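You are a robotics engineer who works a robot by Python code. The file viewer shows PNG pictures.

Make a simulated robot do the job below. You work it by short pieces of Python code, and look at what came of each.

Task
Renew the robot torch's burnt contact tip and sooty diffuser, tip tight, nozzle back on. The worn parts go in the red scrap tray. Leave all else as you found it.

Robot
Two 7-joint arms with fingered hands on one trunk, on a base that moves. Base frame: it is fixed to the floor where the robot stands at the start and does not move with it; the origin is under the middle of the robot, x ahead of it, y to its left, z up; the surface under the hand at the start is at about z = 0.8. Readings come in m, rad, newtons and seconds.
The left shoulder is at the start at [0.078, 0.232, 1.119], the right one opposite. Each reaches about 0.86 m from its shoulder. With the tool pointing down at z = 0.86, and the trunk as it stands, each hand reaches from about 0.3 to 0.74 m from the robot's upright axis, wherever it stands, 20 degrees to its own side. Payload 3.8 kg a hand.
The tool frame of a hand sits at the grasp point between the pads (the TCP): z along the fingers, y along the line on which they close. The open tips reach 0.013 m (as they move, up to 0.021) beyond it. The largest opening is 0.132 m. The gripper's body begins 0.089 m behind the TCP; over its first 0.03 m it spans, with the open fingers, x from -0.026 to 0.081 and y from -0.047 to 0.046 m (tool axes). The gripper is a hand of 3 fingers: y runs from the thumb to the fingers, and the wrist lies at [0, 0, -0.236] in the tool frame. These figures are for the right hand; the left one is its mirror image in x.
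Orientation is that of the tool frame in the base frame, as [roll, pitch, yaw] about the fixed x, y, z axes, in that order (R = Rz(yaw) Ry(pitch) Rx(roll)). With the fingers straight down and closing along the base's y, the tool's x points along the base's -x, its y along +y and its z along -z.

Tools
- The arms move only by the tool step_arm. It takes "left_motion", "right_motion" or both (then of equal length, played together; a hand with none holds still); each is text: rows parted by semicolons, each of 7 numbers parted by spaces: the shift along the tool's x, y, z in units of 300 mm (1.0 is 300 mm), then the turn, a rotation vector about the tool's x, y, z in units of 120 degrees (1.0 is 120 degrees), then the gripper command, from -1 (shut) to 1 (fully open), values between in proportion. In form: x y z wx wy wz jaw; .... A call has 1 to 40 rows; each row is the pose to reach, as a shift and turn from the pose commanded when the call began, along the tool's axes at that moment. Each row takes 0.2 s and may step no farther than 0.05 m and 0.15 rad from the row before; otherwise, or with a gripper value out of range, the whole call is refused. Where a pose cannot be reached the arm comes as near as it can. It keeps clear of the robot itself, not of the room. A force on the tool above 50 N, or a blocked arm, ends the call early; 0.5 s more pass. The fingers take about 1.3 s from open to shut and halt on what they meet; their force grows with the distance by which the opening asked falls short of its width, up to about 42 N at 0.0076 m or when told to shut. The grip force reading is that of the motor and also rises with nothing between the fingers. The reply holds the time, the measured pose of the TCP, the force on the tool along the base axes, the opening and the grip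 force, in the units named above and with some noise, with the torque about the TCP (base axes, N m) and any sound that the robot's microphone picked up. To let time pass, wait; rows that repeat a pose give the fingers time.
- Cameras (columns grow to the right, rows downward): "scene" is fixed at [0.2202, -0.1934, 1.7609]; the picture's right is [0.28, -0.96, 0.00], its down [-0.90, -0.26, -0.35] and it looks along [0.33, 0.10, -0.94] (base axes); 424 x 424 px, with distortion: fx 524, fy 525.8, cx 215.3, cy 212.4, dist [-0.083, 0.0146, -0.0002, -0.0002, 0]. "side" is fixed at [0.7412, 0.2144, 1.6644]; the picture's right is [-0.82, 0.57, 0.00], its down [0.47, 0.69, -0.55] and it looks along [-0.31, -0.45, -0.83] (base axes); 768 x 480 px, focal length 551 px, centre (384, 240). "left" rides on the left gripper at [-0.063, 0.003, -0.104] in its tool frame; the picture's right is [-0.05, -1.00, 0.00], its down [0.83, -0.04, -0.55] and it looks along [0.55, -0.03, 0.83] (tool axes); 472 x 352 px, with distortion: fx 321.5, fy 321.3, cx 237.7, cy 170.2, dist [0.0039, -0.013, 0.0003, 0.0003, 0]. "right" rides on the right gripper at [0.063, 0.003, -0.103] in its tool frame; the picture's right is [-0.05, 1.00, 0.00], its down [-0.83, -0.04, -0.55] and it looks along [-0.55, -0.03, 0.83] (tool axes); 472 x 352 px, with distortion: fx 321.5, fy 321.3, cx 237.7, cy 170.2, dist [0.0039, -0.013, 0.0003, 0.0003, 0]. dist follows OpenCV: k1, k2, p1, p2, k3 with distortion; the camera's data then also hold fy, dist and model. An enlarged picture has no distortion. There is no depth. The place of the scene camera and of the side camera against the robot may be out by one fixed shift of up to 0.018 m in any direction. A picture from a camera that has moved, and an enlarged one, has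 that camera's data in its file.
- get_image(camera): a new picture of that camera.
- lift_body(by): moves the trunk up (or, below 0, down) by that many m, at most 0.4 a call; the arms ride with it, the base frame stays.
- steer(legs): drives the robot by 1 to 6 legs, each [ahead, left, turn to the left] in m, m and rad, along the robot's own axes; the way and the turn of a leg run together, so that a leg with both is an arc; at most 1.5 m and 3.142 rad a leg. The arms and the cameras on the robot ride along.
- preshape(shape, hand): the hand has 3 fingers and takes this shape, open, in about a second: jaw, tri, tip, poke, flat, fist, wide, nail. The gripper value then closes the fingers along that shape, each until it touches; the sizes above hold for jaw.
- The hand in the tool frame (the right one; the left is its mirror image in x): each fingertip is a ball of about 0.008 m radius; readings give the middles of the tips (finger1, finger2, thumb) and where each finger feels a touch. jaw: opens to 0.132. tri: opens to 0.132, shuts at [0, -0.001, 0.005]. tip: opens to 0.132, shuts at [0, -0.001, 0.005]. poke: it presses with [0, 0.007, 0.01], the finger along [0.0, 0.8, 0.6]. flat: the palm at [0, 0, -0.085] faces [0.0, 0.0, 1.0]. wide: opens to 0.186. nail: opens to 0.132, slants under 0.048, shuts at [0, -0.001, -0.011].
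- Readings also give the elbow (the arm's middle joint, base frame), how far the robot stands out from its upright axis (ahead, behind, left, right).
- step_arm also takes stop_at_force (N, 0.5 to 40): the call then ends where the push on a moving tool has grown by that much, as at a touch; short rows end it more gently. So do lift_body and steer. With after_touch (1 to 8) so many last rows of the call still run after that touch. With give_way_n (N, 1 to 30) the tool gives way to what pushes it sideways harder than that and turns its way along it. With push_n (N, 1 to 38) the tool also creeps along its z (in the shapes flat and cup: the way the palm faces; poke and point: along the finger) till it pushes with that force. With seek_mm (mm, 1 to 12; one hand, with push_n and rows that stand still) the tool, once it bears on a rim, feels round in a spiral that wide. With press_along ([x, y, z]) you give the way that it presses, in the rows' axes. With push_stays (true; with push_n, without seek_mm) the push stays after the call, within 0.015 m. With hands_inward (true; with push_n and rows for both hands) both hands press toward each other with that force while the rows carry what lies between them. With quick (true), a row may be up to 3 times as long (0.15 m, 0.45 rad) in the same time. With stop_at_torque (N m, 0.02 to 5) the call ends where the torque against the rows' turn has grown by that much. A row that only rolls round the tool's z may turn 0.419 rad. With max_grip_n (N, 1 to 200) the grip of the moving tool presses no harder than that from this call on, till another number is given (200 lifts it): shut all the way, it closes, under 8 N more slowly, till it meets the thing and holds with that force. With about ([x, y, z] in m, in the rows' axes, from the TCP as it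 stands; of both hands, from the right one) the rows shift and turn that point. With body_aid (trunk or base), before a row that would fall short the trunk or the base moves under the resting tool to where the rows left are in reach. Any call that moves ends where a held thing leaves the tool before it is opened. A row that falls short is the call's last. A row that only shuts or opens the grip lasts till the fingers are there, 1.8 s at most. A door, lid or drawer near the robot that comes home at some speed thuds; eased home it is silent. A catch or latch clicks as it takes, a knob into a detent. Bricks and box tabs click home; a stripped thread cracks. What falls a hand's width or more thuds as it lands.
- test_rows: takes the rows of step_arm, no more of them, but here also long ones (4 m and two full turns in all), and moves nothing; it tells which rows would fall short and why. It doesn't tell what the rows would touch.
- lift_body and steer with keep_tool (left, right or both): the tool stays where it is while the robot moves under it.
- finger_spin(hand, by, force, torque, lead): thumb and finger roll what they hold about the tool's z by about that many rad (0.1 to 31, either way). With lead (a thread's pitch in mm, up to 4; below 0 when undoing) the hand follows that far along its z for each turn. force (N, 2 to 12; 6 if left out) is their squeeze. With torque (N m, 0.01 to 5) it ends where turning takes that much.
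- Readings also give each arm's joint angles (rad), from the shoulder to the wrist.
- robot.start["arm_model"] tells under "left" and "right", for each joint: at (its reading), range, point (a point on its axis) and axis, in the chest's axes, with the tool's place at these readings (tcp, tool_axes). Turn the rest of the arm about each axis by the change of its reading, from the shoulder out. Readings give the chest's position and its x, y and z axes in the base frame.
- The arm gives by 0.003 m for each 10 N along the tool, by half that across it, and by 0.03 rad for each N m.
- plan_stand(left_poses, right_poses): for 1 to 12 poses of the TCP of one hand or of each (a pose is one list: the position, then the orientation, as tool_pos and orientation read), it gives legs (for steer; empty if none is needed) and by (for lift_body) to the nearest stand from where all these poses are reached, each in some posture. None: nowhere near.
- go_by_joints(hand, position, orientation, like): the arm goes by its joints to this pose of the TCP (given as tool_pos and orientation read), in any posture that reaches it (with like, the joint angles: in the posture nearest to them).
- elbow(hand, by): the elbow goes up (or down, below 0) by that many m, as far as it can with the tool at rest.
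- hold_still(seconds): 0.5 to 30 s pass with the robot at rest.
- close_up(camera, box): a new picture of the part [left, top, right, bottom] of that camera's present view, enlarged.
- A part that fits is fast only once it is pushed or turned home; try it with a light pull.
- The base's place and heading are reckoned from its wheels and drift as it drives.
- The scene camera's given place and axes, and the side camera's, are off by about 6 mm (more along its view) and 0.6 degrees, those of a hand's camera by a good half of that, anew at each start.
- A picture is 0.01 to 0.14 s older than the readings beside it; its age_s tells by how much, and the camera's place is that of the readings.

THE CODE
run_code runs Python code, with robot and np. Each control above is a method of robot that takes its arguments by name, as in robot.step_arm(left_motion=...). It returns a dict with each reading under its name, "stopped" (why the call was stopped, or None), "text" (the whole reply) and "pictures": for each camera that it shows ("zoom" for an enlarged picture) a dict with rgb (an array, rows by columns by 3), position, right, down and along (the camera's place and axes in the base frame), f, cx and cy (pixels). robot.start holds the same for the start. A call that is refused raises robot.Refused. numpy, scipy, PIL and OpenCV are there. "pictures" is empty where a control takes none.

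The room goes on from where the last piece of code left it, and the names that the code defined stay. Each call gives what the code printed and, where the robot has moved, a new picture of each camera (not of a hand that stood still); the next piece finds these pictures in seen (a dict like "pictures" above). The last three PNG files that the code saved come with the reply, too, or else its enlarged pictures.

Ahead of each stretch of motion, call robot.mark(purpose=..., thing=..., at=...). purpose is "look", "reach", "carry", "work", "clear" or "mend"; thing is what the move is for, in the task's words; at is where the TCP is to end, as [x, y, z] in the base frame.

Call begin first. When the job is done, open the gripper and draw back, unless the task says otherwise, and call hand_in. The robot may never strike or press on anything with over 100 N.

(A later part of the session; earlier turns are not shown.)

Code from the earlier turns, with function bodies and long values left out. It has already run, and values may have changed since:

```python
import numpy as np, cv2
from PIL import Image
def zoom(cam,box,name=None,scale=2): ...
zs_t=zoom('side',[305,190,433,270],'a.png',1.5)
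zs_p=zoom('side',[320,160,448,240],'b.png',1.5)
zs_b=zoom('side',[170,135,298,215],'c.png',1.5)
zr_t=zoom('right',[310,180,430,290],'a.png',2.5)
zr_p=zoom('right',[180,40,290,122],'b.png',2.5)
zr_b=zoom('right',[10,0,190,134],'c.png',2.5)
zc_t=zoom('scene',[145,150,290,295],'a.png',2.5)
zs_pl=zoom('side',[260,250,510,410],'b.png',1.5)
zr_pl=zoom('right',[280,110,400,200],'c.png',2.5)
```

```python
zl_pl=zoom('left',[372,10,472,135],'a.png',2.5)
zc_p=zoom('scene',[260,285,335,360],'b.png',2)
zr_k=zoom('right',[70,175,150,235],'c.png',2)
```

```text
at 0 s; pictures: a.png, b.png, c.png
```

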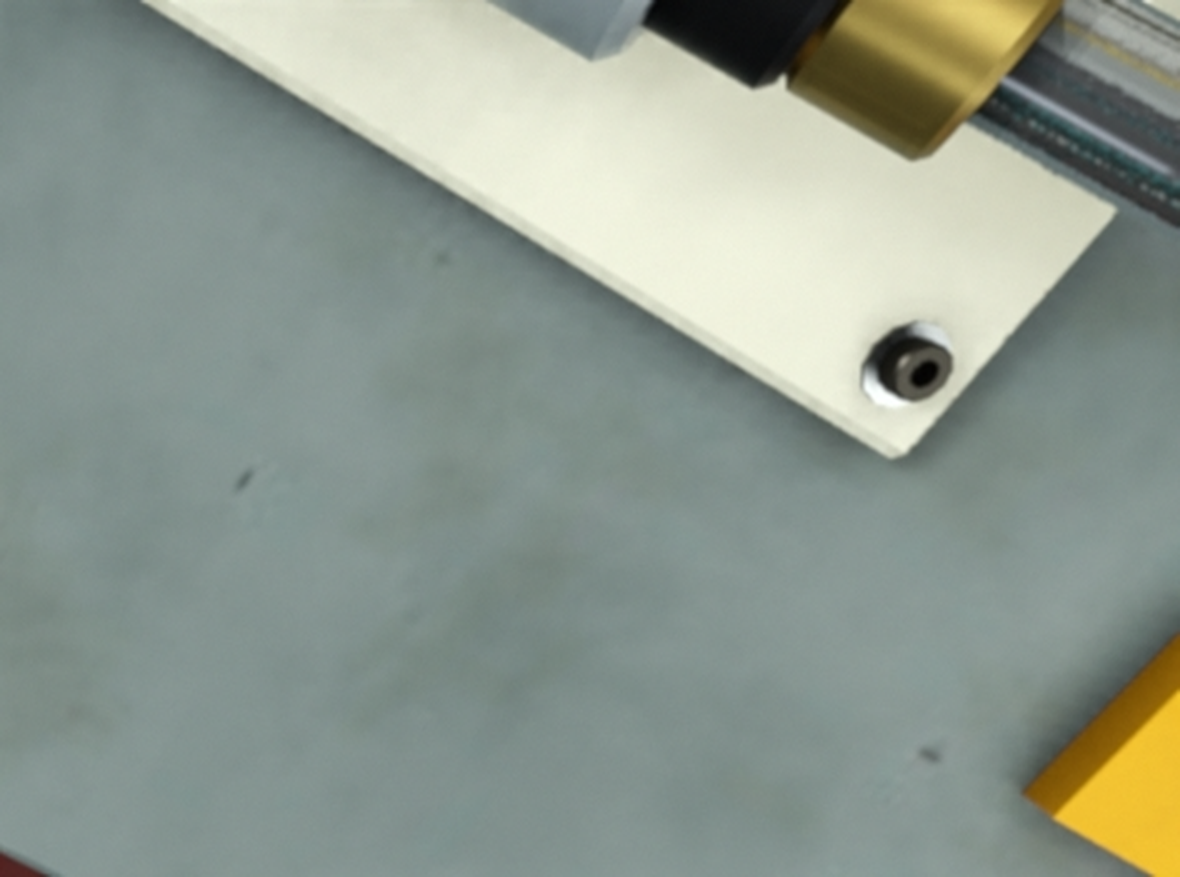

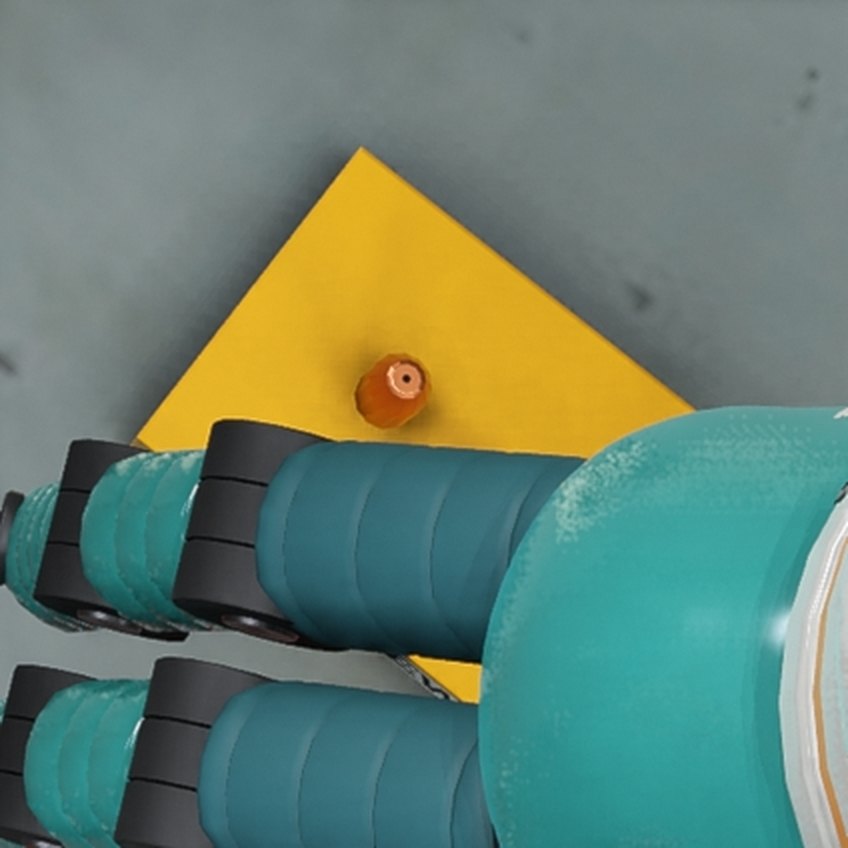

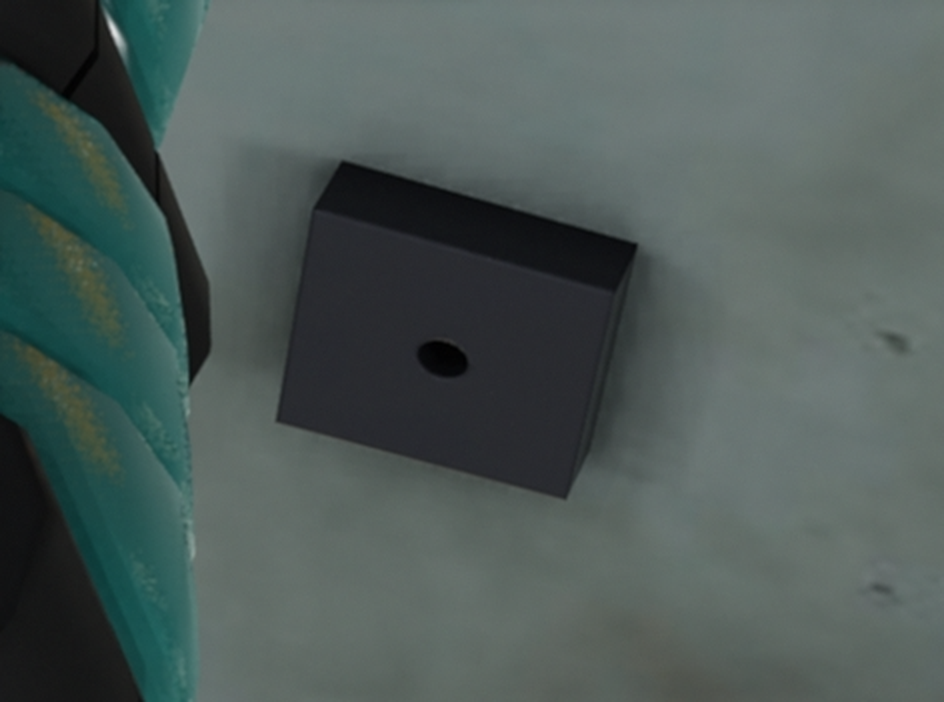

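```python
from scipy.spatial.transform import Rotation as Rot
from scipy.optimize import least_squares
np.set_printoptions(precision=4,suppress=True,linewidth=160)
OBS=[]  # (name, cam, pic(no rgb), u, v, sigma_px)
def meta(p): return {k:v for k,v in p.items() if k!='rgb'}
def add(name,cam,p,uv,scale,sig=1.0):
    u=(uv[0]+0.5)/scale-0.5; v=(uv[1]+0.5)/scale-0.5
    OBS.append((name,cam,meta(p),u,v,sig))
def camR(p):
    M=np.stack([p['right'],p['down'],p['along']],1)
    U,_,Vt=np.linalg.svd(M); return U@Vt
CAMS=['scene','side','right','left']
CORR={c:np.zeros(6) for c in CAMS}; SH=np.zeros(3)
def campose(cam,p,corr=None,sh=None):
    corr=CORR if corr is None else corr; sh=SH if sh is None else sh
    R=camR(p); c=corr[cam]
    pos=p['position']+R@c[:3]+(sh if cam in('scene','side') else 0)
    return pos,R@Rot.from_rotvec(c[3:]).as_matrix()
def proj(cam,p,X,corr=None,sh=None):
    pos,R=campose(cam,p,corr,sh); q=(np.asarray(X)-pos)@R
    return np.stack([p['cx']+p['f']*q[...,0]/q[...,2],p['cy']+p['f']*q[...,1]/q[...,2]],-1)
def ray(cam,p,u,v):
    pos,R=campose(cam,p); d=R@np.array([(u-p['cx'])/p['f'],(v-p['cy'])/p['f'],1]); return pos,d/np.linalg.norm(d)
def onz(cam,p,uv,scale,z):
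    u=(uv[0]+0.5)/scale-0.5; v=(uv[1]+0.5)/scale-0.5
    o,d=ray(cam,p,u,v); return o+d*(z-o[2])/d[2]
def tri(obs):
    A=np.zeros((3,3)); b=np.zeros(3)
    for (n,cam,p,u,v,s) in obs:
        o,d=ray(cam,p,u,v); M=np.eye(3)-np.outer(d,d); A+=M; b+=M@o
    return np.linalg.solve(A,b)
add('noz','side',zs_t,(530,216),1.5); add('noz','right',zr_t,(596,702),2.5); add('noz','scene',zc_t,(823,389),2.5)
add('ntip','side',zs_p,(590,403),1.5); add('ntip','right',zr_p,(767,633),2.5); add('ntip','scene',zc_p,(406,379),2)
add('ndif','side',zs_p,(542,193),1.5); add('ndif','right',zr_p,(358,491),2.5)
add('y1','side',zs_p,(387,189),1.5); add('y1','right',zr_p,(89,557),2.5)
add('y2','side',zs_p,(653,150),1.5); add('y2','right',zr_p,(226,112),2.5)
add('y3','side',zs_p,(755,545),1.5); add('y3','right',zr_p,(1046,433),2.5); add('y3','left',zl_pl,(1055,818),2.5,2)
add('y3b','side',zs_p,(752,577),1.5); add('y3b','right',zr_p,(1037,403),2.5,2); add('y3b','left',zl_pl,(1022,794),2.5,2)
add('y4','scene',zc_p,(361,147),2); add('y4','right',zr_p,(864,834),2.5)
add('s1','scene',zc_t,(745,838),2.5); add('s1','side',zs_pl,(580,82),1.5); add('s1','right',zr_pl,(431,279),2.5); add('s1','left',zl_pl,(924,371),2.5)
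add('s2','scene',zc_t,(920,628),2.5); add('s2','side',zs_pl,(399,112),1.5); add('s2','right',zr_pl,(216,640),2.5)
add('s3','scene',zc_t,(294,149),2.5); add('s3','side',zs_pl,(490,630),1.5)
add('s4','scene',zc_t,(116,343),2.5); add('s4','side',zs_pl,(694,591),1.5)
add('kh','side',zs_b,(582,327),1.5); add('kh','right',zr_k,(442,358),2)
add('k1','side',zs_b,(481,270),1.5); add('k1','right',zr_k,(277,421),2)
add('k2','side',zs_b,(676,241),1.5); add('k2','right',zr_k,(315,208),2)
add('k3','side',zs_b,(686,387),1.5); add('k3','right',zr_k,(613,291),2)
add('k4','side',zs_b,(488,416),1.5); add('k4','right',zr_k,(566,498),2)
add('k3b','side',zs_b,(697,421),1.5); add('k3b','right',zr_k,(638,243),2)
PTS={}
def ba(extra=None,verbose=True):
    global CORR,SH,PTS,COV
    names=sorted({o[0] for o in OBS if sum(q[0]==o[0] for q in OBS)>1})
    obs=[o for o in OBS if o[0] in names]
    x0=np.concatenate([np.concatenate([CORR[c] for c in CAMS]),SH]+[tri([o for o in obs if o[0]==n]) for n in names])
    def unpack(x):
        return {c:x[6*i:6*i+6] for i,c in enumerate(CAMS)},x[24:27],{n:x[27+3*i:30+3*i] for i,n in enumerate(names)}
    def res(x):
        corr,sh,P=unpack(x); r=[]
        for (n,cam,p,u,v,s) in obs: r+=list((proj(cam,p,P[n],corr,sh)-[u,v])/s)
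        for c in CAMS:
            k=1 if c in('scene','side') else 0.55
            r+=list(corr[c][:3]/(k*np.array([.003,.003,.006])))+list(corr[c][3:]/(k*0.007))
        r+=list(sh/0.008)
        if extra: r+=list(extra(P))
        return np.array(r)
    s=least_squares(res,x0,x_scale=1e-3)
    CORR,SH,PTS=unpack(s.x); COV=np.linalg.inv(s.jac.T@s.jac); sd=np.sqrt(np.diag(COV))
    if verbose:
        print('cost',s.cost,'n',len(s.fun)-len(s.x))
        for c in CAMS: print(c,CORR[c])
        print('shift',SH)
        for i,n in enumerate(names): print(n,PTS[n],sd[27+3*i:30+3*i])
        for i,o in enumerate(obs):
            if np.abs(s.fun[2*i:2*i+2]).max()>2: print('  big',o[0],o[1],s.fun[2*i:2*i+2])
def ex(P):
    r=[]
    for grp in (['s1','s2','s3','s4'],['y1','y2','y3','y4'],['k1','k2','k3','k4','kh'],['y3b','k3b']):
        z=np.array([P[g][2] for g in grp]); r+=list((z-z.mean())/0.0002)
    r+=list((P['y3']-P['y3b'])[:2]/0.0002)+list((P['k3']-P['k3b'])[:2]/0.0002)
    return r
ba(ex)
```

```text
cost 9.710606750613728 n 51
scene [ 0.0017 -0.0005  0.0082 -0.0076  0.0093  0.0089]
side [ 0.0008 -0.0003 -0.0011  0.0013 -0.0056  0.0019]
right [ 0.     -0.0004 -0.0048  0.0004  0.0008 -0.0029]
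left [-0.0002 -0.0008 -0.0003  0.0021 -0.0006 -0.0012]
shift [ 0.0065 -0.0067 -0.0098]
k1 [ 0.5989 -0.5874  0.8135] [0.0024 0.0033 0.0032]
k2 [ 0.5591 -0.5698  0.8135] [0.0023 0.0032 0.0032]
k3 [ 0.5765 -0.5304  0.8135] [0.0023 0.003  0.0032]
k3b [ 0.5765 -0.5304  0.8019] [0.0023 0.003  0.0032]
k4 [ 0.6161 -0.5477  0.8135] [0.0024 0.0031 0.0032]
kh [ 0.5878 -0.5591  0.8135] [0.0024 0.0032 0.0032]
ndif [ 0.3751 -0.3533  0.8395] [0.0018 0.002  0.003 ]
noz [ 0.5117 -0.1906  1.0237] [0.0019 0.0018 0.0024]
ntip [ 0.3968 -0.3044  0.8355] [0.0018 0.0019 0.003 ]
s1 [ 0.4693 -0.1986  0.8208] [0.0019 0.0019 0.0031]
s2 [ 0.5347 -0.2273  0.8208] [0.002  0.002  0.0031]
s3 [ 0.6182 -0.0368  0.8209] [0.0023 0.0022 0.0031]
s4 [ 0.5527 -0.0082  0.8209] [0.0022 0.0022 0.0031]
y1 [ 0.3908 -0.3913  0.8139] [0.0019 0.0022 0.0032]
y2 [ 0.3365 -0.3673  0.8139] [0.0019 0.0021 0.0032]
y3 [ 0.3804 -0.2679  0.8139] [0.0019 0.0019 0.0032]
y3b [ 0.3804 -0.2679  0.8019] [0.0019 0.0019 0.0032]
y4 [ 0.4346 -0.2916  0.8139] [0.0019 0.002  0.0032]
at 0 s; pictures: none, as the robot has not moved
```

```python
def overlay(cam,p,rings,name,scale=2,pts=(),crop=None):
    im=cv2.resize(p['rgb'],None,fx=scale,fy=scale,interpolation=cv2.INTER_CUBIC).copy()
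    t=np.linspace(0,2*np.pi,72)
    for rg in rings:
        c,r=rg[0],rg[1]; col=rg[2] if len(rg)>2 else (0,255,0)
        X=np.asarray(c)+np.stack([r*np.cos(t),r*np.sin(t),0*t],1)
        uv=(proj(cam,p,X)+0.5)*scale-0.5
        cv2.polylines(im,[np.round(uv*16).astype(np.int32)],True,col,1,cv2.LINE_AA,4)
    for X in pts:
        uv=(proj(cam,p,X)+0.5)*scale-0.5
        cv2.drawMarker(im,tuple(int(round(a)) for a in uv),(255,0,255),cv2.MARKER_CROSS,12,1)
    if crop: im=im[crop[1]:crop[3],crop[0]:crop[2]]
    Image.fromarray(im).save(name)
N=PTS['noz']; ez=np.array([0,0,1.])
rings=[(N,0.0101),(N-ez*0.025,0.013),(N-ez*0.06,0.0133),(N-ez*0.07,0.0133),(N-ez*0.075,0.013)]
overlay('side',zs_t,rings,'a.png',1.5)
overlay('right',zr_t,rings,'b.png',2.5)
D=PTS['ndif']; T=PTS['ntip']
overlay('side',zs_p,[(D,0.0095),([D[0],D[1],0.8139],0.0095),(T,0.0025),([T[0],T[1],0.8139],0.0047),(T-ez*0.006,0.0047)],'c.png',1.5)
```

```text
at 0 s; pictures: a.png, b.png, c.png
```

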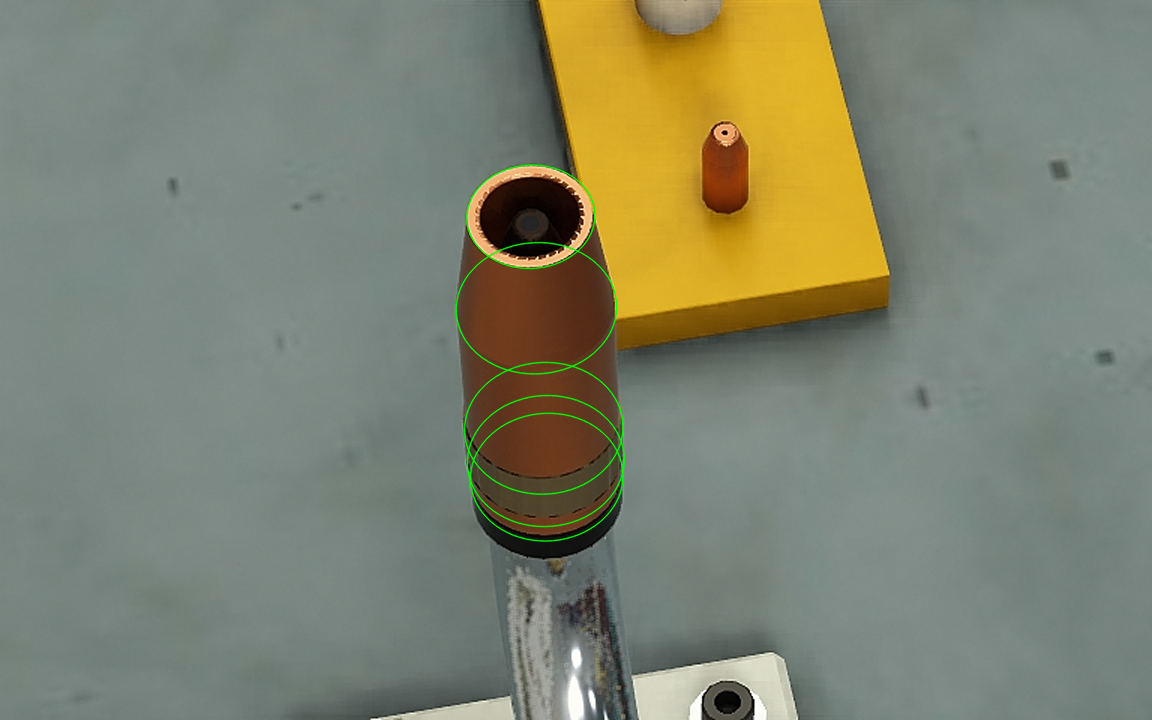

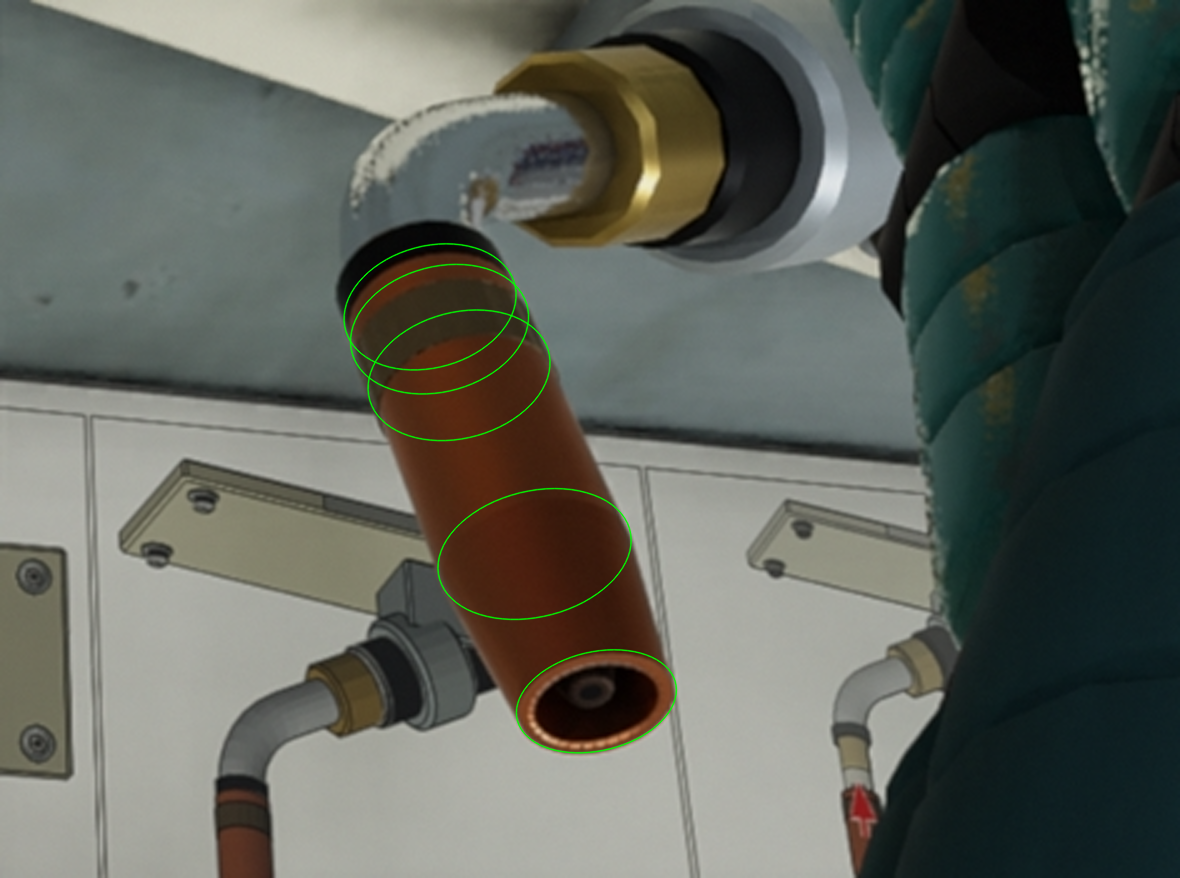

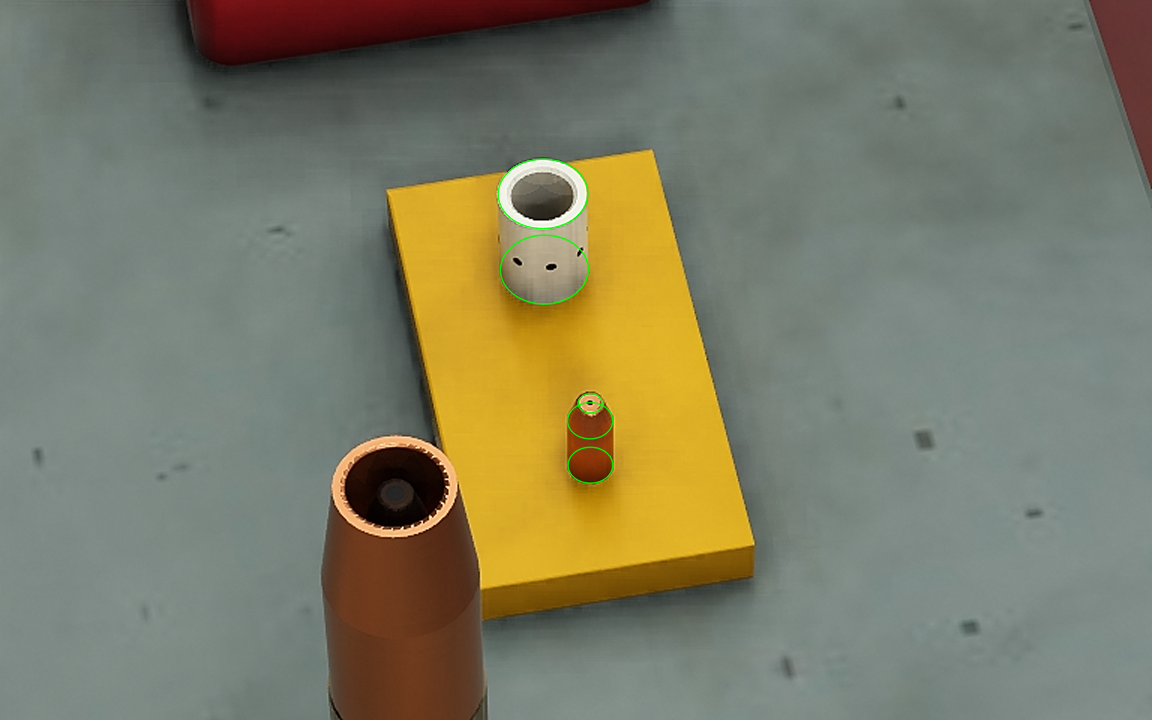

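```python
def RM(o): return Rot.from_euler('xyz',o).as_matrix()
def down(yaw): # tool pointing down; yaw=0 is the start orientation
    return Rot.from_euler('z',yaw).as_matrix()@np.diag([-1.,1,-1])
def eul(R): return Rot.from_matrix(R).as_euler('xyz')
S=robot.start
def rows_text(p0,R0,poses):
    out=[]
    for p,R,g in poses:
        d=R0.T@(np.asarray(p)-p0)/0.3; w=Rot.from_matrix(R0.T@R).as_rotvec()/np.radians(120)
        out.append(' '.join('%.6f'%a for a in list(d)+list(w)+[g]))
    return '; '.join(out)
pL=np.array(S['left_tool_pos']); pR=np.array(S['right_tool_pos'])
r=robot.get_image(camera='right'); print(r.keys()); print(r['text'])
for yaw in (0,-0.8,-1.57,0.8):
    poses=[([N[0],N[1],z],down(yaw),1) for z in (1.08,0.99,1.08)]
    r=robot.test_rows(left_motion=rows_text(pL,down(0),poses)); print(yaw,r['text'])
r=robot.plan_stand(left_poses=[[N[0],N[1],z]+list(eul(down(0))) for z in (0.99,1.08)],right_poses=[[N[0],N[1],z]+list(eul(down(0))) for z in (0.99,1.08)]+[[D[0],D[1],0.83]+list(eul(down(0))),[0.32,-0.5,0.83]+list(eul(down(0)))])
print(r)
```

```text
dict_keys(['stopped', 'text', 'taken', 'pictures'])
taken
0 left hand would fall short: row 1, 3 (row 1: the arm is stretched; short by 0.023 m and 0.0 rad; no clear posture reaches the last pose from here; it does with the base 0.1 m ahead and 0.0 to the left; it does with the tool turned by [-0.192, -0.192, 0.0] rad about the base axes; with body_aid the robot looks for a place from which the rows are in reach)
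left fingertips at the last pose, as now bent (base frame): [[0.523, -0.116, 1.074], [0.499, -0.116, 1.074], [0.512, -0.265, 1.076]]
-0.8 left hand would fall short: row 1, 3 (row 1: the arm is stretched; short by 0.025 m and 0.07 rad; no clear posture reaches the last pose from here; it does with the base 0.1 m ahead and 0.0 to the left; it does with the tool turned by [-0.192, -0.175, 0.0] rad about the base axes; with body_aid the robot looks for a place from which the rows are in reach)
left fingertips at the last pose, as now bent (base frame): [[0.573, -0.147, 1.075], [0.556, -0.13, 1.074], [0.458, -0.243, 1.076]]
-1.57 left hand would fall short: row 1, 3 (row 1: the arm is stretched; short by 0.021 m and 0.122 rad; no clear posture reaches the last pose from here; it does with the base 0.1 m ahead and 0.0 to the left; it does with the tool turned by [-0.192, -0.192, 0.0] rad about the base axes; with body_aid the robot looks for a place from which the rows are in reach)
left fingertips at the last pose, as now bent (base frame): [[0.585, -0.202, 1.075], [0.585, -0.178, 1.075], [0.436, -0.191, 1.075]]
0.8 left hand would fall short: row 1, 3 (row 1: the arm is stretched; short by 0.025 m and 0.07 rad; no clear posture reaches the last pose from here; it does with the base 0.1 m ahead and 0.0 to the left; it does with the tool turned by [-0.175, -0.192, 0.0] rad about the base axes; with body_aid the robot looks for a place from which the rows are in reach)
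left fingertips at the last pose, as now bent (base frame): [[0.467, -0.13, 1.074], [0.45, -0.148, 1.074], [0.565, -0.243, 1.076]]
{'stopped': None, 'text': 'legs: [[0.075, -0.075, 0.0], [0.0, 0.0, -0.262]]\nby: 0.0', 'legs': [[0.075, -0.075, 0.0], [0.0, 0.0, -0.262]], 'by': 0.0, 'pictures': {}}
at 0 s; pictures: scene, side
```

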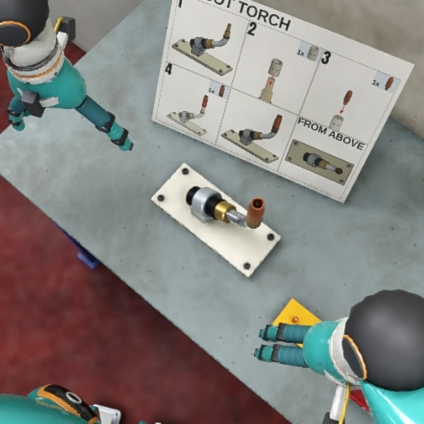

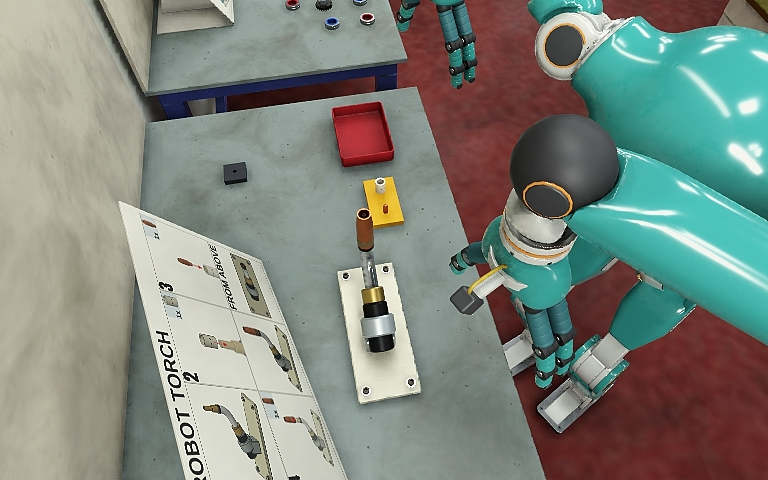

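```python
def und(cam,p,uv):
    if 'dist' in p:
        K=np.array([[p['f'],0,p['cx']],[0,p['fy'],p['cy']],[0,0,1]])
        q=cv2.undistortPoints(np.array([[uv]],float),K,p['dist'])[0,0]
        return (q[0]*p['f']+p['cx'],q[1]*p['f']+p['cy'])
    return uv
P0=robot.start['pictures']
def T2(*a): return tri([('',c,P0[c],*und(c,P0[c],uv),1) for c,uv in a])
def Z(c,uv,z): return onz(c,P0[c],und(c,P0[c],uv),1,z)
print('board top right',T2(('scene',(414,65)),('side',(119,201))))
print('board bot right',T2(('scene',(343,203)),('side',(262,262))),Z('scene',(343,203),.802),'bot left',Z('scene',(152,121),.802))
print('edge',Z('side',(416,87),.802),Z('side',(547,479),.802),Z('scene',(0,175),.802),Z('scene',(289,423),.802))
for a,b in (((333,107),(31,66)),((341,163),(144,103)),((394,157),(165,24))):
    print('tray',T2(('side',a),('right',b)))
print(Z('side',(381,101),0.83))
AM=S['arm_model']
def fk(hand,q,cp,cR):
    m=AM[hand]; R=np.eye(3); t=np.zeros(3); pts=[]
    for i in range(7):
        pt=R@np.array(m['point'][i])+t; ax=R@np.array(m['axis'][i]); ax/=np.linalg.norm(ax)
        pts.append(cp+cR@pt)
        Ri=Rot.from_rotvec(ax*(q[i]-m['at'][i])).as_matrix(); R=Ri@R; t=Ri@(t-pt)+pt
    return cp+cR@(R@np.array(m['tcp'])+t), cR@R@np.array(m['tool_axes']).T, pts
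cp=np.array(S['chest position']); cR=np.array(S['chest axes']).T
print(fk('right',S['right_joint angles'],cp,cR)[:2])
def ik(hand,p,R,q0,cp,cR):
    rg=np.array(AM[hand]['range'])
    def res(q):
        a,b,_=fk(hand,q,cp,cR); U,_,Vt=np.linalg.svd(b)
        return np.concatenate([(a-p)*100,Rot.from_matrix((U@Vt).T@R).as_rotvec()*30,0.1*(q-q0)])
    s=least_squares(res,np.clip(q0,rg[:,0]+1e-3,rg[:,1]-1e-3),bounds=(rg[:,0],rg[:,1]))
    a,b,pts=fk(hand,s.x,cp,cR); return s.x,np.linalg.norm(a-p),pts[3]
for th in (-0.25,-0.35):
    Rz=Rot.from_euler('z',th).as_matrix(); print('turn',th)
    for z in (0.99,1.08): print(' L',ik('left',np.array([N[0],N[1],z]),down(th),np.array(S['left_joint angles']),Rz@cp,Rz@cR))
    for p in ([N[0],N[1],1.015],[N[0],N[1],1.06],[D[0],D[1],0.83],[0.32,-0.48,0.83]): print(' R',ik('right',np.array(p),down(th),np.array(S['right_joint angles']),Rz@cp,Rz@cR))
```

```text
board top right [ 0.7873 -0.372   1.0643]
board bot right [ 0.6412 -0.3453  0.8049] [ 0.6435 -0.3468  0.802 ] bot left [0.7125 0.0637 0.802 ]
edge [ 0.1351 -0.5615  0.802 ] [0.4724 0.2147 0.802 ] [0.5164 0.3177 0.802 ] [ 0.2281 -0.3367  0.802 ]
tray [ 0.3402 -0.5819  0.8346]
tray [ 0.4026 -0.4544  0.8165]
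tray [ 0.3035 -0.4086  0.8126]
[ 0.2433 -0.5437  0.83  ]
(array([ 0.3023, -0.3182,  1.1358]), array([[-1.    ,  0.0003,  0.0002],
       [ 0.0004,  1.    , -0.0001],
       [-0.0002, -0.0002, -1.    ]]))
turn -0.25
 L (array([ 2.2887,  0.4738, -1.492 ,  1.1025, -1.218 ,  1.5819, -0.4635]), np.float64(3.1146900583802646e-06), array([0.4215, 0.0942, 1.2128]))
 L (array([ 2.4213,  0.4379, -1.4519,  0.9063, -1.1519,  1.7479, -0.5553]), np.float64(6.375548946067428e-06), array([0.3985, 0.0786, 1.252 ]))
 R (array([-0.8239,  2.5656,  1.5703,  1.7372, -1.1785,  1.3319,  2.5998]), np.float64(0.08861293616043038), array([ 0.1704, -0.47  ,  1.2344]))
 R (array([-0.7416,  2.5656,  1.5703,  1.6903, -1.1175,  1.3953,  2.5797]), np.float64(0.09005799716131715), array([ 0.1651, -0.4649,  1.2499]))
 R (array([-0.692 ,  2.5656,  0.8156,  1.8919, -1.1879,  0.9102,  2.4463]), np.float64(1.9748144986455606e-05), array([ 0.163 , -0.4727,  1.2403]))
 R (array([ 0.8598,  1.5627, -0.4877,  1.9823, -1.6094,  1.503 ,  2.2341]), np.float64(6.4153680521147325e-06), array([ 0.0362, -0.5722,  1.0877]))
turn -0.35
 L (array([ 2.26  ,  0.6363, -1.4902,  1.2624, -1.2296,  1.5733, -0.4711]), np.float64(1.447572328806632e-06), array([0.448 , 0.1014, 1.2156]))
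 L (array([ 2.3913,  0.6099, -1.4482,  1.091 , -1.1561,  1.7373, -0.5485]), np.float64(3.1254337811990436e-06), array([0.4276, 0.0898, 1.2552]))
 R (array([-0.8128,  2.5656,  1.5704,  1.7986, -1.178 ,  1.2427,  2.6612]), np.float64(0.11887953581049578), array([ 0.1221, -0.4839,  1.2365]))
 R (array([-0.7315,  2.5656,  1.5703,  1.7544, -1.1137,  1.3008,  2.6418]), np.float64(0.11943369123584142), array([ 0.1171, -0.4783,  1.2518]))
 R (array([-1.1519,  2.5656,  1.4429,  1.7969, -1.438 ,  1.2098,  2.5777]), np.float64(0.005032108922143966), array([ 0.128 , -0.5057,  1.166 ]))
 R (array([-0.5022,  2.5656,  0.4121,  1.7895, -0.9117,  0.7766,  2.0336]), np.float64(1.042916776135442e-05), array([ 0.0972, -0.4818,  1.266 ]))
at 0 s; pictures: none, as the robot has not moved
```

```python
for yaw in (0,0.5,-0.5):
    poses=[([N[0],N[1],1.08],down(yaw),1),([N[0],N[1],1.015],down(yaw),1),([N[0],N[1],1.06],down(yaw),1),([0.32,-0.49,1.0],down(yaw),1),([0.32,-0.49,0.83],down(yaw),1),([D[0],D[1],0.9],down(yaw),1),([D[0],D[1],0.83],down(yaw),1)]
    r=robot.test_rows(right_motion=rows_text(pR,down(0),poses)); print(yaw,r['text'])
def track(hand,q,way,cp,cR,n=10):
    p0,R0,_=fk(hand,q,cp,cR); U,_,Vt=np.linalg.svd(R0); R0=U@Vt
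    for p,R in way:
        w=Rot.from_matrix(R@R0.T).as_rotvec()
        for s in np.linspace(0,1,n+1)[1:]:
            q,e,el=ik(hand,p0+(np.array(p)-p0)*s,Rot.from_rotvec(w*s).as_matrix()@R0,q,cp,cR)
        print(hand,np.round(p,3),q,round(e,4),el); p0,R0=np.array(p),R
    return q
for th in (-0.26,):
    Rz=Rot.from_euler('z',th).as_matrix()
    for yw in (th,0.4,1.0):
        print(yw)
        track('right',np.array(S['right_joint angles']),[([N[0],N[1],1.07],down(yw)),([N[0],N[1],1.0],down(yw)),([0.32,-0.49,0.83],down(yw)),([D[0],D[1],0.83],down(yw)),([N[0],N[1],1.02],down(yw))],Rz@cp,Rz@cR)
```

```text
0 right hand would fall short: row 1, 2, 3 (row 1: joint 2 at its end (1 is at the shoulder); short by 0.037 m and 0.0 rad; another posture of the arm reaches the last pose; with body_aid the robot looks for a place from which the rows are in reach)
right fingertips at the last pose, as now bent (base frame): [[0.365, -0.281, 0.825], [0.389, -0.281, 0.825], [0.377, -0.43, 0.826]]
0.5 right hand would fall short: row 1, 2, 3 (row 1: joint 2 at its end (1 is at the shoulder); short by 0.037 m and 0.07 rad; another posture of the arm reaches the last pose; with body_aid the robot looks for a place from which the rows are in reach)
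right fingertips at the last pose, as now bent (base frame): [[0.331, -0.296, 0.825], [0.352, -0.284, 0.825], [0.413, -0.421, 0.826]]
-0.5 right hand would fall short: row 1, 2, 3 (row 1: joint 2 at its end (1 is at the shoulder); short by 0.037 m and 0.07 rad; another posture of the arm reaches the last pose; with body_aid the robot looks for a place from which the rows are in reach)
right fingertips at the last pose, as now bent (base frame): [[0.402, -0.284, 0.825], [0.423, -0.296, 0.825], [0.341, -0.421, 0.826]]
-0.26
right [ 0.512 -0.191  1.07 ] [-0.7232  2.5656  1.5705  1.6859 -1.1047  1.3994  2.5816] 0.0936 [ 0.159  -0.4654  1.2533]
right [ 0.512 -0.191  1.   ] [-0.8514  2.5656  1.5706  1.7578 -1.2007  1.3016  2.6126] 0.0917 [ 0.1672 -0.4733  1.2291]
right [ 0.32 -0.49  0.83] [-1.1519  2.1476  1.285   1.8239 -1.3953  1.151   2.1476] 0.0 [ 0.0507 -0.5477  1.183 ]
right [ 0.375 -0.353  0.83 ] [-1.0905  2.4636  1.3319  1.8688 -1.4182  1.1636  2.5298] 0.0 [ 0.1457 -0.508   1.1801]
right [ 0.512 -0.191  1.02 ] [-0.8137  2.5656  1.5705  1.7385 -1.1714  1.3299  2.6039] 0.0917 [ 0.1651 -0.471   1.2364]
0.4
right [ 0.512 -0.191  1.07 ] [-0.7233  2.5656  1.5706  1.6858 -1.1048  1.3995  1.9216] 0.0936 [ 0.159  -0.4654  1.2533]
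right [ 0.512 -0.191  1.   ] [-0.8514  2.5656  1.5705  1.7577 -1.2007  1.3016  1.9526] 0.0917 [ 0.1672 -0.4733  1.2291]
right [ 0.32 -0.49  0.83] [-1.1519  2.1475  1.285   1.8238 -1.3953  1.151   1.4874] 0.0 [ 0.0506 -0.5477  1.183 ]
right [ 0.375 -0.353  0.83 ] [-1.0905  2.4635  1.3318  1.8687 -1.4181  1.1636  1.8697] 0.0 [ 0.1457 -0.508   1.1801]
right [ 0.512 -0.191  1.02 ] [-0.8136  2.5656  1.5705  1.7385 -1.1714  1.33    1.9439] 0.0917 [ 0.1651 -0.471   1.2364]
1.0
right [ 0.512 -0.191  1.07 ] [-0.7233  2.5656  1.5705  1.6858 -1.1047  1.3995  1.3215] 0.0936 [ 0.159  -0.4654  1.2533]
right [ 0.512 -0.191  1.   ] [-0.8515  2.5656  1.5705  1.7577 -1.2007  1.3017  1.3526] 0.0917 [ 0.1672 -0.4733  1.2291]
right [ 0.32 -0.49  0.83] [-1.1519  2.1476  1.285   1.8237 -1.3952  1.1511  0.8873] 0.0 [ 0.0507 -0.5477  1.183 ]
right [ 0.375 -0.353  0.83 ] [-1.0905  2.4635  1.3318  1.8686 -1.4181  1.1637  1.2696] 0.0 [ 0.1457 -0.508   1.1801]
right [ 0.512 -0.191  1.02 ] [-0.8137  2.5656  1.5705  1.7384 -1.1714  1.33    1.3438] 0.0917 [ 0.1651 -0.471   1.2364]
at 0 s; pictures: scene, side
```

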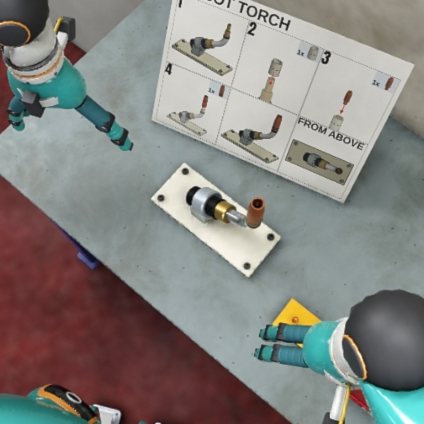

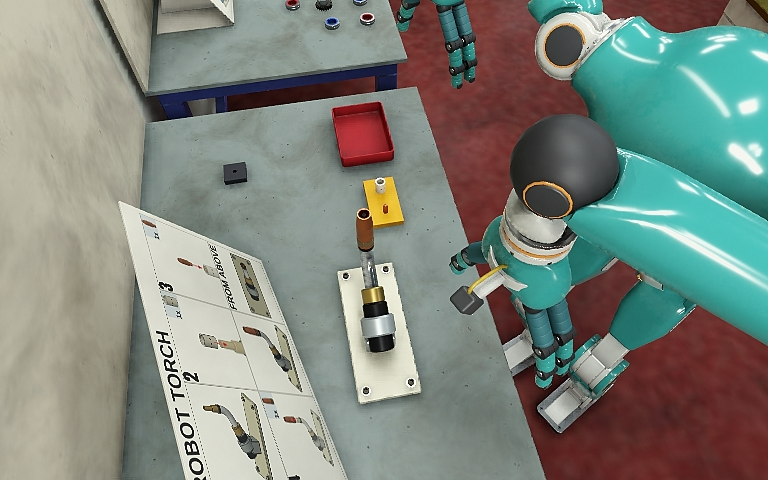

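```python
th=-0.25; Rz=Rot.from_euler('z',th).as_matrix(); YR=1.08
q0=np.array(S['right_joint angles'])
for tgt in ([0.47,-0.25,1.12],[N[0],N[1],1.10]):
    q1,e,el=ik('right',np.array(tgt),down(YR),np.array([2.2,0.9,-1.4,1.4,-1.1,1.7,1.3]),Rz@cp,Rz@cR); print(q1,e,el)
    for s in np.linspace(0,1,9):
        p,R,pts=fk('right',q0+(q1-q0)*s,Rz@cp,Rz@cR); print('  ',p,R[:,2],pts[3])
track('right',q1,[([N[0],N[1],1.07],down(YR)),([N[0],N[1],0.99],down(YR)),([0.32,-0.49,0.83],down(YR)),([D[0],D[1],0.83],down(YR)),([N[0],N[1],1.02],down(YR))],Rz@cp,Rz@cR)
track('left',np.array(S['left_joint angles']),[([N[0],N[1],1.07],down(th)),([N[0],N[1],0.99],down(th)),([0.45,0.1,1.07],down(th))],Rz@cp,Rz@cR)
```

```text
[ 2.3722  0.993  -1.3638  1.408  -1.141   1.8406  1.2388] 5.905925079466785e-07 [ 0.2439 -0.4233  1.2652]
   [ 0.2142 -0.3831  1.1358] [ 0.0002 -0.0002 -1.    ] [-0.0628 -0.4784  1.3113]
   [ 0.2359 -0.4076  1.1357] [ 0.089   0.145  -0.9854] [-0.0568 -0.5153  1.2674]
   [ 0.2654 -0.4205  1.1273] [ 0.1324  0.2688 -0.954 ] [-0.031  -0.5426  1.2272]
   [ 0.3023 -0.4181  1.1156] [ 0.131   0.3597 -0.9238] [ 0.0111 -0.5578  1.1969]
   [ 0.3432 -0.3997  1.1052] [ 0.0945  0.4055 -0.9092] [ 0.0639 -0.5591  1.1808]
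   [ 0.3835 -0.3681  1.0992] [ 0.0409  0.3955 -0.9175] [ 0.1205 -0.5456  1.181 ]
   [ 0.4189 -0.3284  1.099 ] [-0.007   0.3231 -0.9463] [ 0.1735 -0.5175  1.1973]
   [ 0.4476 -0.2871  1.1054] [-0.0261  0.1883 -0.9818] [ 0.2163 -0.4759  1.2268]
   [ 0.47 -0.25  1.12] [-0.  0. -1.] [ 0.2439 -0.4233  1.2652]
[ 2.3732  0.7807 -1.3996  1.218  -1.1699  1.7929  1.2383] 2.0457616223779134e-06 [ 0.2822 -0.3664  1.2596]
   [ 0.2142 -0.3831  1.1358] [ 0.0002 -0.0002 -1.    ] [-0.0628 -0.4784  1.3113]
   [ 0.2434 -0.4095  1.136 ] [ 0.1042  0.1754 -0.9789] [-0.0523 -0.52    1.2617]
   [ 0.2815 -0.4222  1.1256] [ 0.1512  0.3229 -0.9343] [-0.0189 -0.5487  1.2164]
   [ 0.3278 -0.4156  1.1107] [ 0.1423  0.4288 -0.8921] [ 0.0328 -0.5614  1.183 ]
   [ 0.3774 -0.3883  1.0968] [ 0.0915  0.48   -0.8725] [ 0.0953 -0.5561  1.1663]
   [ 0.4237 -0.3441  1.0875] [ 0.0226  0.4649 -0.8851] [ 0.1597 -0.5322  1.1684]
   [ 0.4618 -0.2908  1.084 ] [-0.034   0.3767 -0.9257] [ 0.2169 -0.4908  1.1878]
   [ 0.4905 -0.2373  1.0873] [-0.0484  0.2173 -0.9749] [ 0.2595 -0.4343  1.2204]
   [ 0.5117 -0.1906  1.1   ] [-0.  0. -1.] [ 0.2822 -0.3664  1.2596]
right [ 0.512 -0.191  1.07 ] [ 2.3277  0.7979 -1.4112  1.2898 -1.1891  1.7349  1.267 ] 0.0 [ 0.2843 -0.3756  1.2469]
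right [ 0.512 -0.191  0.99 ] [ 2.2095  0.8159 -1.4533  1.4242 -1.2607  1.589   1.3231] 0.0 [ 0.2907 -0.3917  1.212 ]
right [ 0.32 -0.49  0.83] [ 1.7835  1.7332 -1.6315  1.9849 -1.4658  1.189   0.8586] 0.0 [ 0.0506 -0.5624  1.1744]
right [ 0.375 -0.353  0.83 ] [ 1.8695  1.3932 -1.5932  2.0458 -1.5266  1.2515  1.29  ] 0.0 [ 0.1566 -0.5357  1.1586]
right [ 0.512 -0.191  1.02 ] [ 2.256   0.8138 -1.4403  1.3828 -1.2281  1.6398  1.304 ] 0.0 [ 0.2879 -0.3868  1.226 ]
left [ 0.512 -0.191  1.07 ] [ 2.4054  0.4455 -1.4533  0.936  -1.159   1.7289 -0.5413] 0.0 [0.4018 0.0813 1.2477]
left [ 0.512 -0.191  0.99 ] [ 2.2905  0.4739 -1.4954  1.1025 -1.215   1.58   -0.4642] 0.0 [0.4213 0.0942 1.2133]
left [0.45 0.1  1.07] [ 2.3463  1.4188 -1.3929  2.0058 -1.0557  1.7089 -0.4391] 0.0 [0.3696 0.3827 1.2509]
at 0 s; pictures: none, as the robot has not moved
```

```python
def show(r,hands=('left','right')):
    print('t',r.get('time_s'),'stopped:',r['stopped'])
    for h in hands:
        if h+'_tool_pos' in r:
            print(h,'pos',r[h+'_tool_pos'],'ori',r[h+'_orientation'],'F',r[h+'_force'],'T',r[h+'_torque'],'w',r[h+'_grip_width'],'ff',r[h+'_finger_force'])
robot.mark(purpose='reach',thing='nozzle',at=[float(N[0]),float(N[1]),0.99])
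r=robot.steer(legs=[[0,0,-0.25]])
print(r['text'])
```

```text
time_s: 1.4
left_tool_pos: [0.5037, -0.0551, 1.1329]
left_orientation: [3.141, 0.001, 2.896]
left_force: [0.7, 0.5, -0.4]
left_torque: [0.01, -0.01, 0.01]
left_grip_width: 0.1317
left_finger_force: 0.0
left_shape: jaw
left_fingertips: [[-0.0119, 0.0738, 0.0051], [0.0116, 0.0737, 0.0051], [0.0, -0.0751, 0.0049]]
left_joint angles: [2.449, 0.874, -1.4, 1.363, -1.084, 1.819, -0.485]
left_elbow: [0.4111, 0.216, 1.2839]
right_tool_pos: [0.2159, -0.3827, 1.1364]
right_orientation: [-3.14, 0.002, 2.895]
right_force: [-0.5, 0.0, -0.1]
right_torque: [0.02, 0.01, 0.02]
right_grip_width: 0.1319
right_finger_force: 0.1
right_shape: jaw
right_fingertips: [[0.0123, 0.0735, 0.005], [-0.0119, 0.0744, 0.0052], [0.0003, -0.0746, 0.004]]
right_joint angles: [0.902, 2.346, 0.066, 2.054, -0.663, 1.698, 2.215]
right_elbow: [-0.0598, -0.4792, 1.3099]
trunk travel left (down, up): [-0.4, 0.082]
robot x, y, heading: [0.0, 0.0037, -0.252]
stands out: [0.59, 0.28, 0.376, 0.559]
chest position: [0.0335, -0.0083, 1.101]
chest axes: [[0.8869, -0.2239, -0.4041], [0.2446, 0.9696, -0.0002], [0.3918, -0.0987, 0.9147]]
at 1 s; pictures: scene, right, left, side
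```

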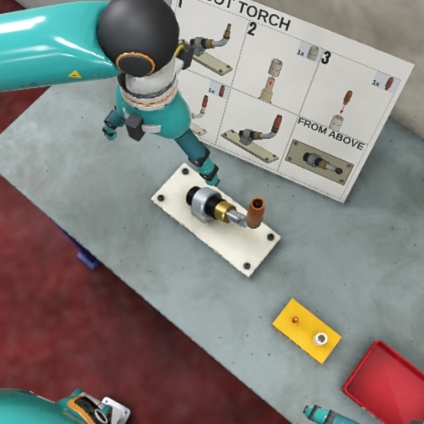

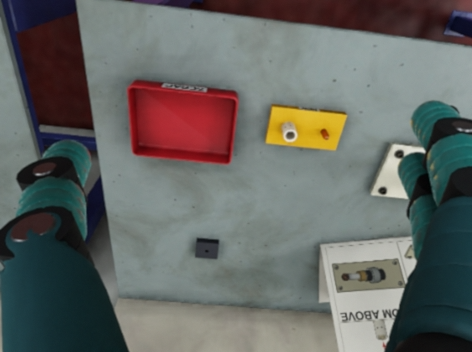

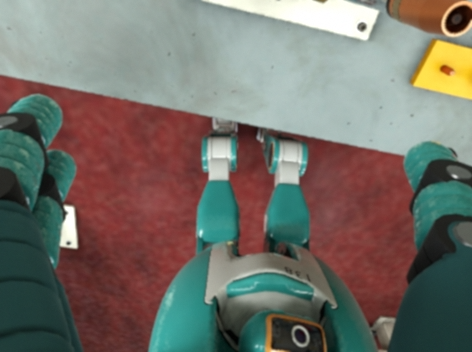

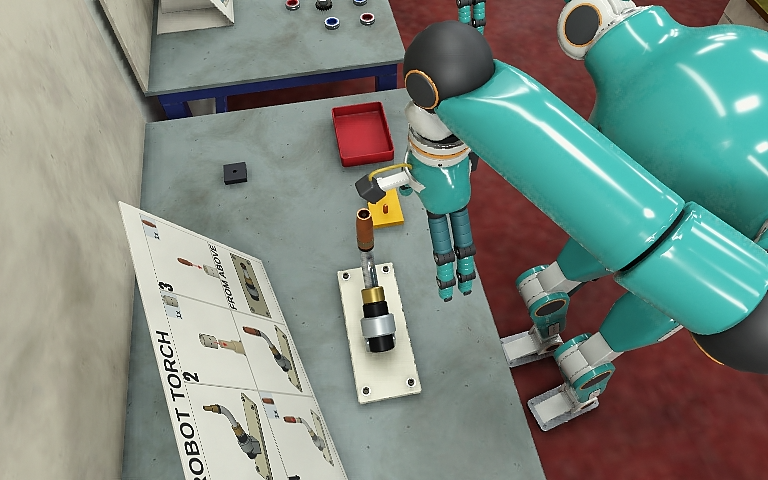

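```python
for c in ('left','right'):
    p=seen[c]; print(c,p['position'],p['right'],p['along'])
    p=r['pictures'][c]; print(c,p['position'],p['right'],p['along'])
    R=RM(r[c+'_orientation']); print(R.T@(p['position']-np.array(r[c+'_tool_pos'])), R.T@camR(p))
    p=P0[c];R=RM(S[c+'_orientation']); print(R.T@(p['position']-np.array(S[c+'_tool_pos'])), R.T@camR(p))
zl2=zoom('left',[332,0,472,105],'a.png',2.5)
zr2=zoom('right',[255,85,415,205],'b.png',2.5)
zc2=zoom('scene',[268,292,346,370],'c.png',2)
print(zl2['position'],zr2['position'])
```

```text
left [ 0.567  -0.067   1.2367] [-0.1936 -0.9811  0.0001] [-0.5433  0.1071 -0.8327]
Traceback (most recent call last):
  File "code15", line 4, in <module>
    p=r['pictures'][c]; print(c,p['position'],p['right'],p['along'])
      ~~~~~~~~~~~~~^^^
KeyError: 'left'
at 1 s; pictures: none, as the robot has not moved
```

```python
for c in ('left','right'):
    p=seen[c]; print(c,p['position'],p['right'],p['along'])
    R=RM(r[c+'_orientation']); print(R.T@(p['position']-np.array(r[c+'_tool_pos'])), R.T@camR(p))
    p=P0[c];R=RM(S[c+'_orientation']); print(R.T@(p['position']-np.array(S[c+'_tool_pos'])), R.T@camR(p))
zl2=zoom('left',[332,0,472,105],'a.png',2.5)
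zr2=zoom('right',[255,85,415,205],'b.png',2.5)
zc2=zoom('scene',[268,292,346,370],'c.png',2)
print(zl2['position'],zr2['position'])
```

```text
left [ 0.567  -0.067   1.2367] [-0.1936 -0.9811  0.0001] [-0.5433  0.1071 -0.8327]
[-0.0644  0.0039 -0.1037] [[-0.0508  0.831   0.5539]
 [-0.9987 -0.0419 -0.0287]
 [-0.0006 -0.5546  0.8321]]
[-0.0615  0.0033 -0.1018] [[-0.0533  0.8309  0.5538]
 [-0.9986 -0.0454 -0.0281]
 [ 0.0018 -0.5545  0.8322]]
right [ 0.1542 -0.3645  1.2403] [0.295  0.9555 0.0002] [ 0.5316 -0.1639 -0.831 ]
[ 0.0641  0.0024 -0.104 ] [[-0.0528 -0.8309 -0.5539]
 [ 0.9986 -0.0449 -0.0279]
 [-0.0017 -0.5546  0.8321]]
[ 0.0615  0.0028 -0.1033] [[-0.051  -0.8306 -0.5545]
 [ 0.9987 -0.0409 -0.0306]
 [ 0.0028 -0.5554  0.8316]]
[ 0.567  -0.067   1.2367] [ 0.1542 -0.3645  1.2403]
at 1 s; pictures: a.png, b.png, c.png
```

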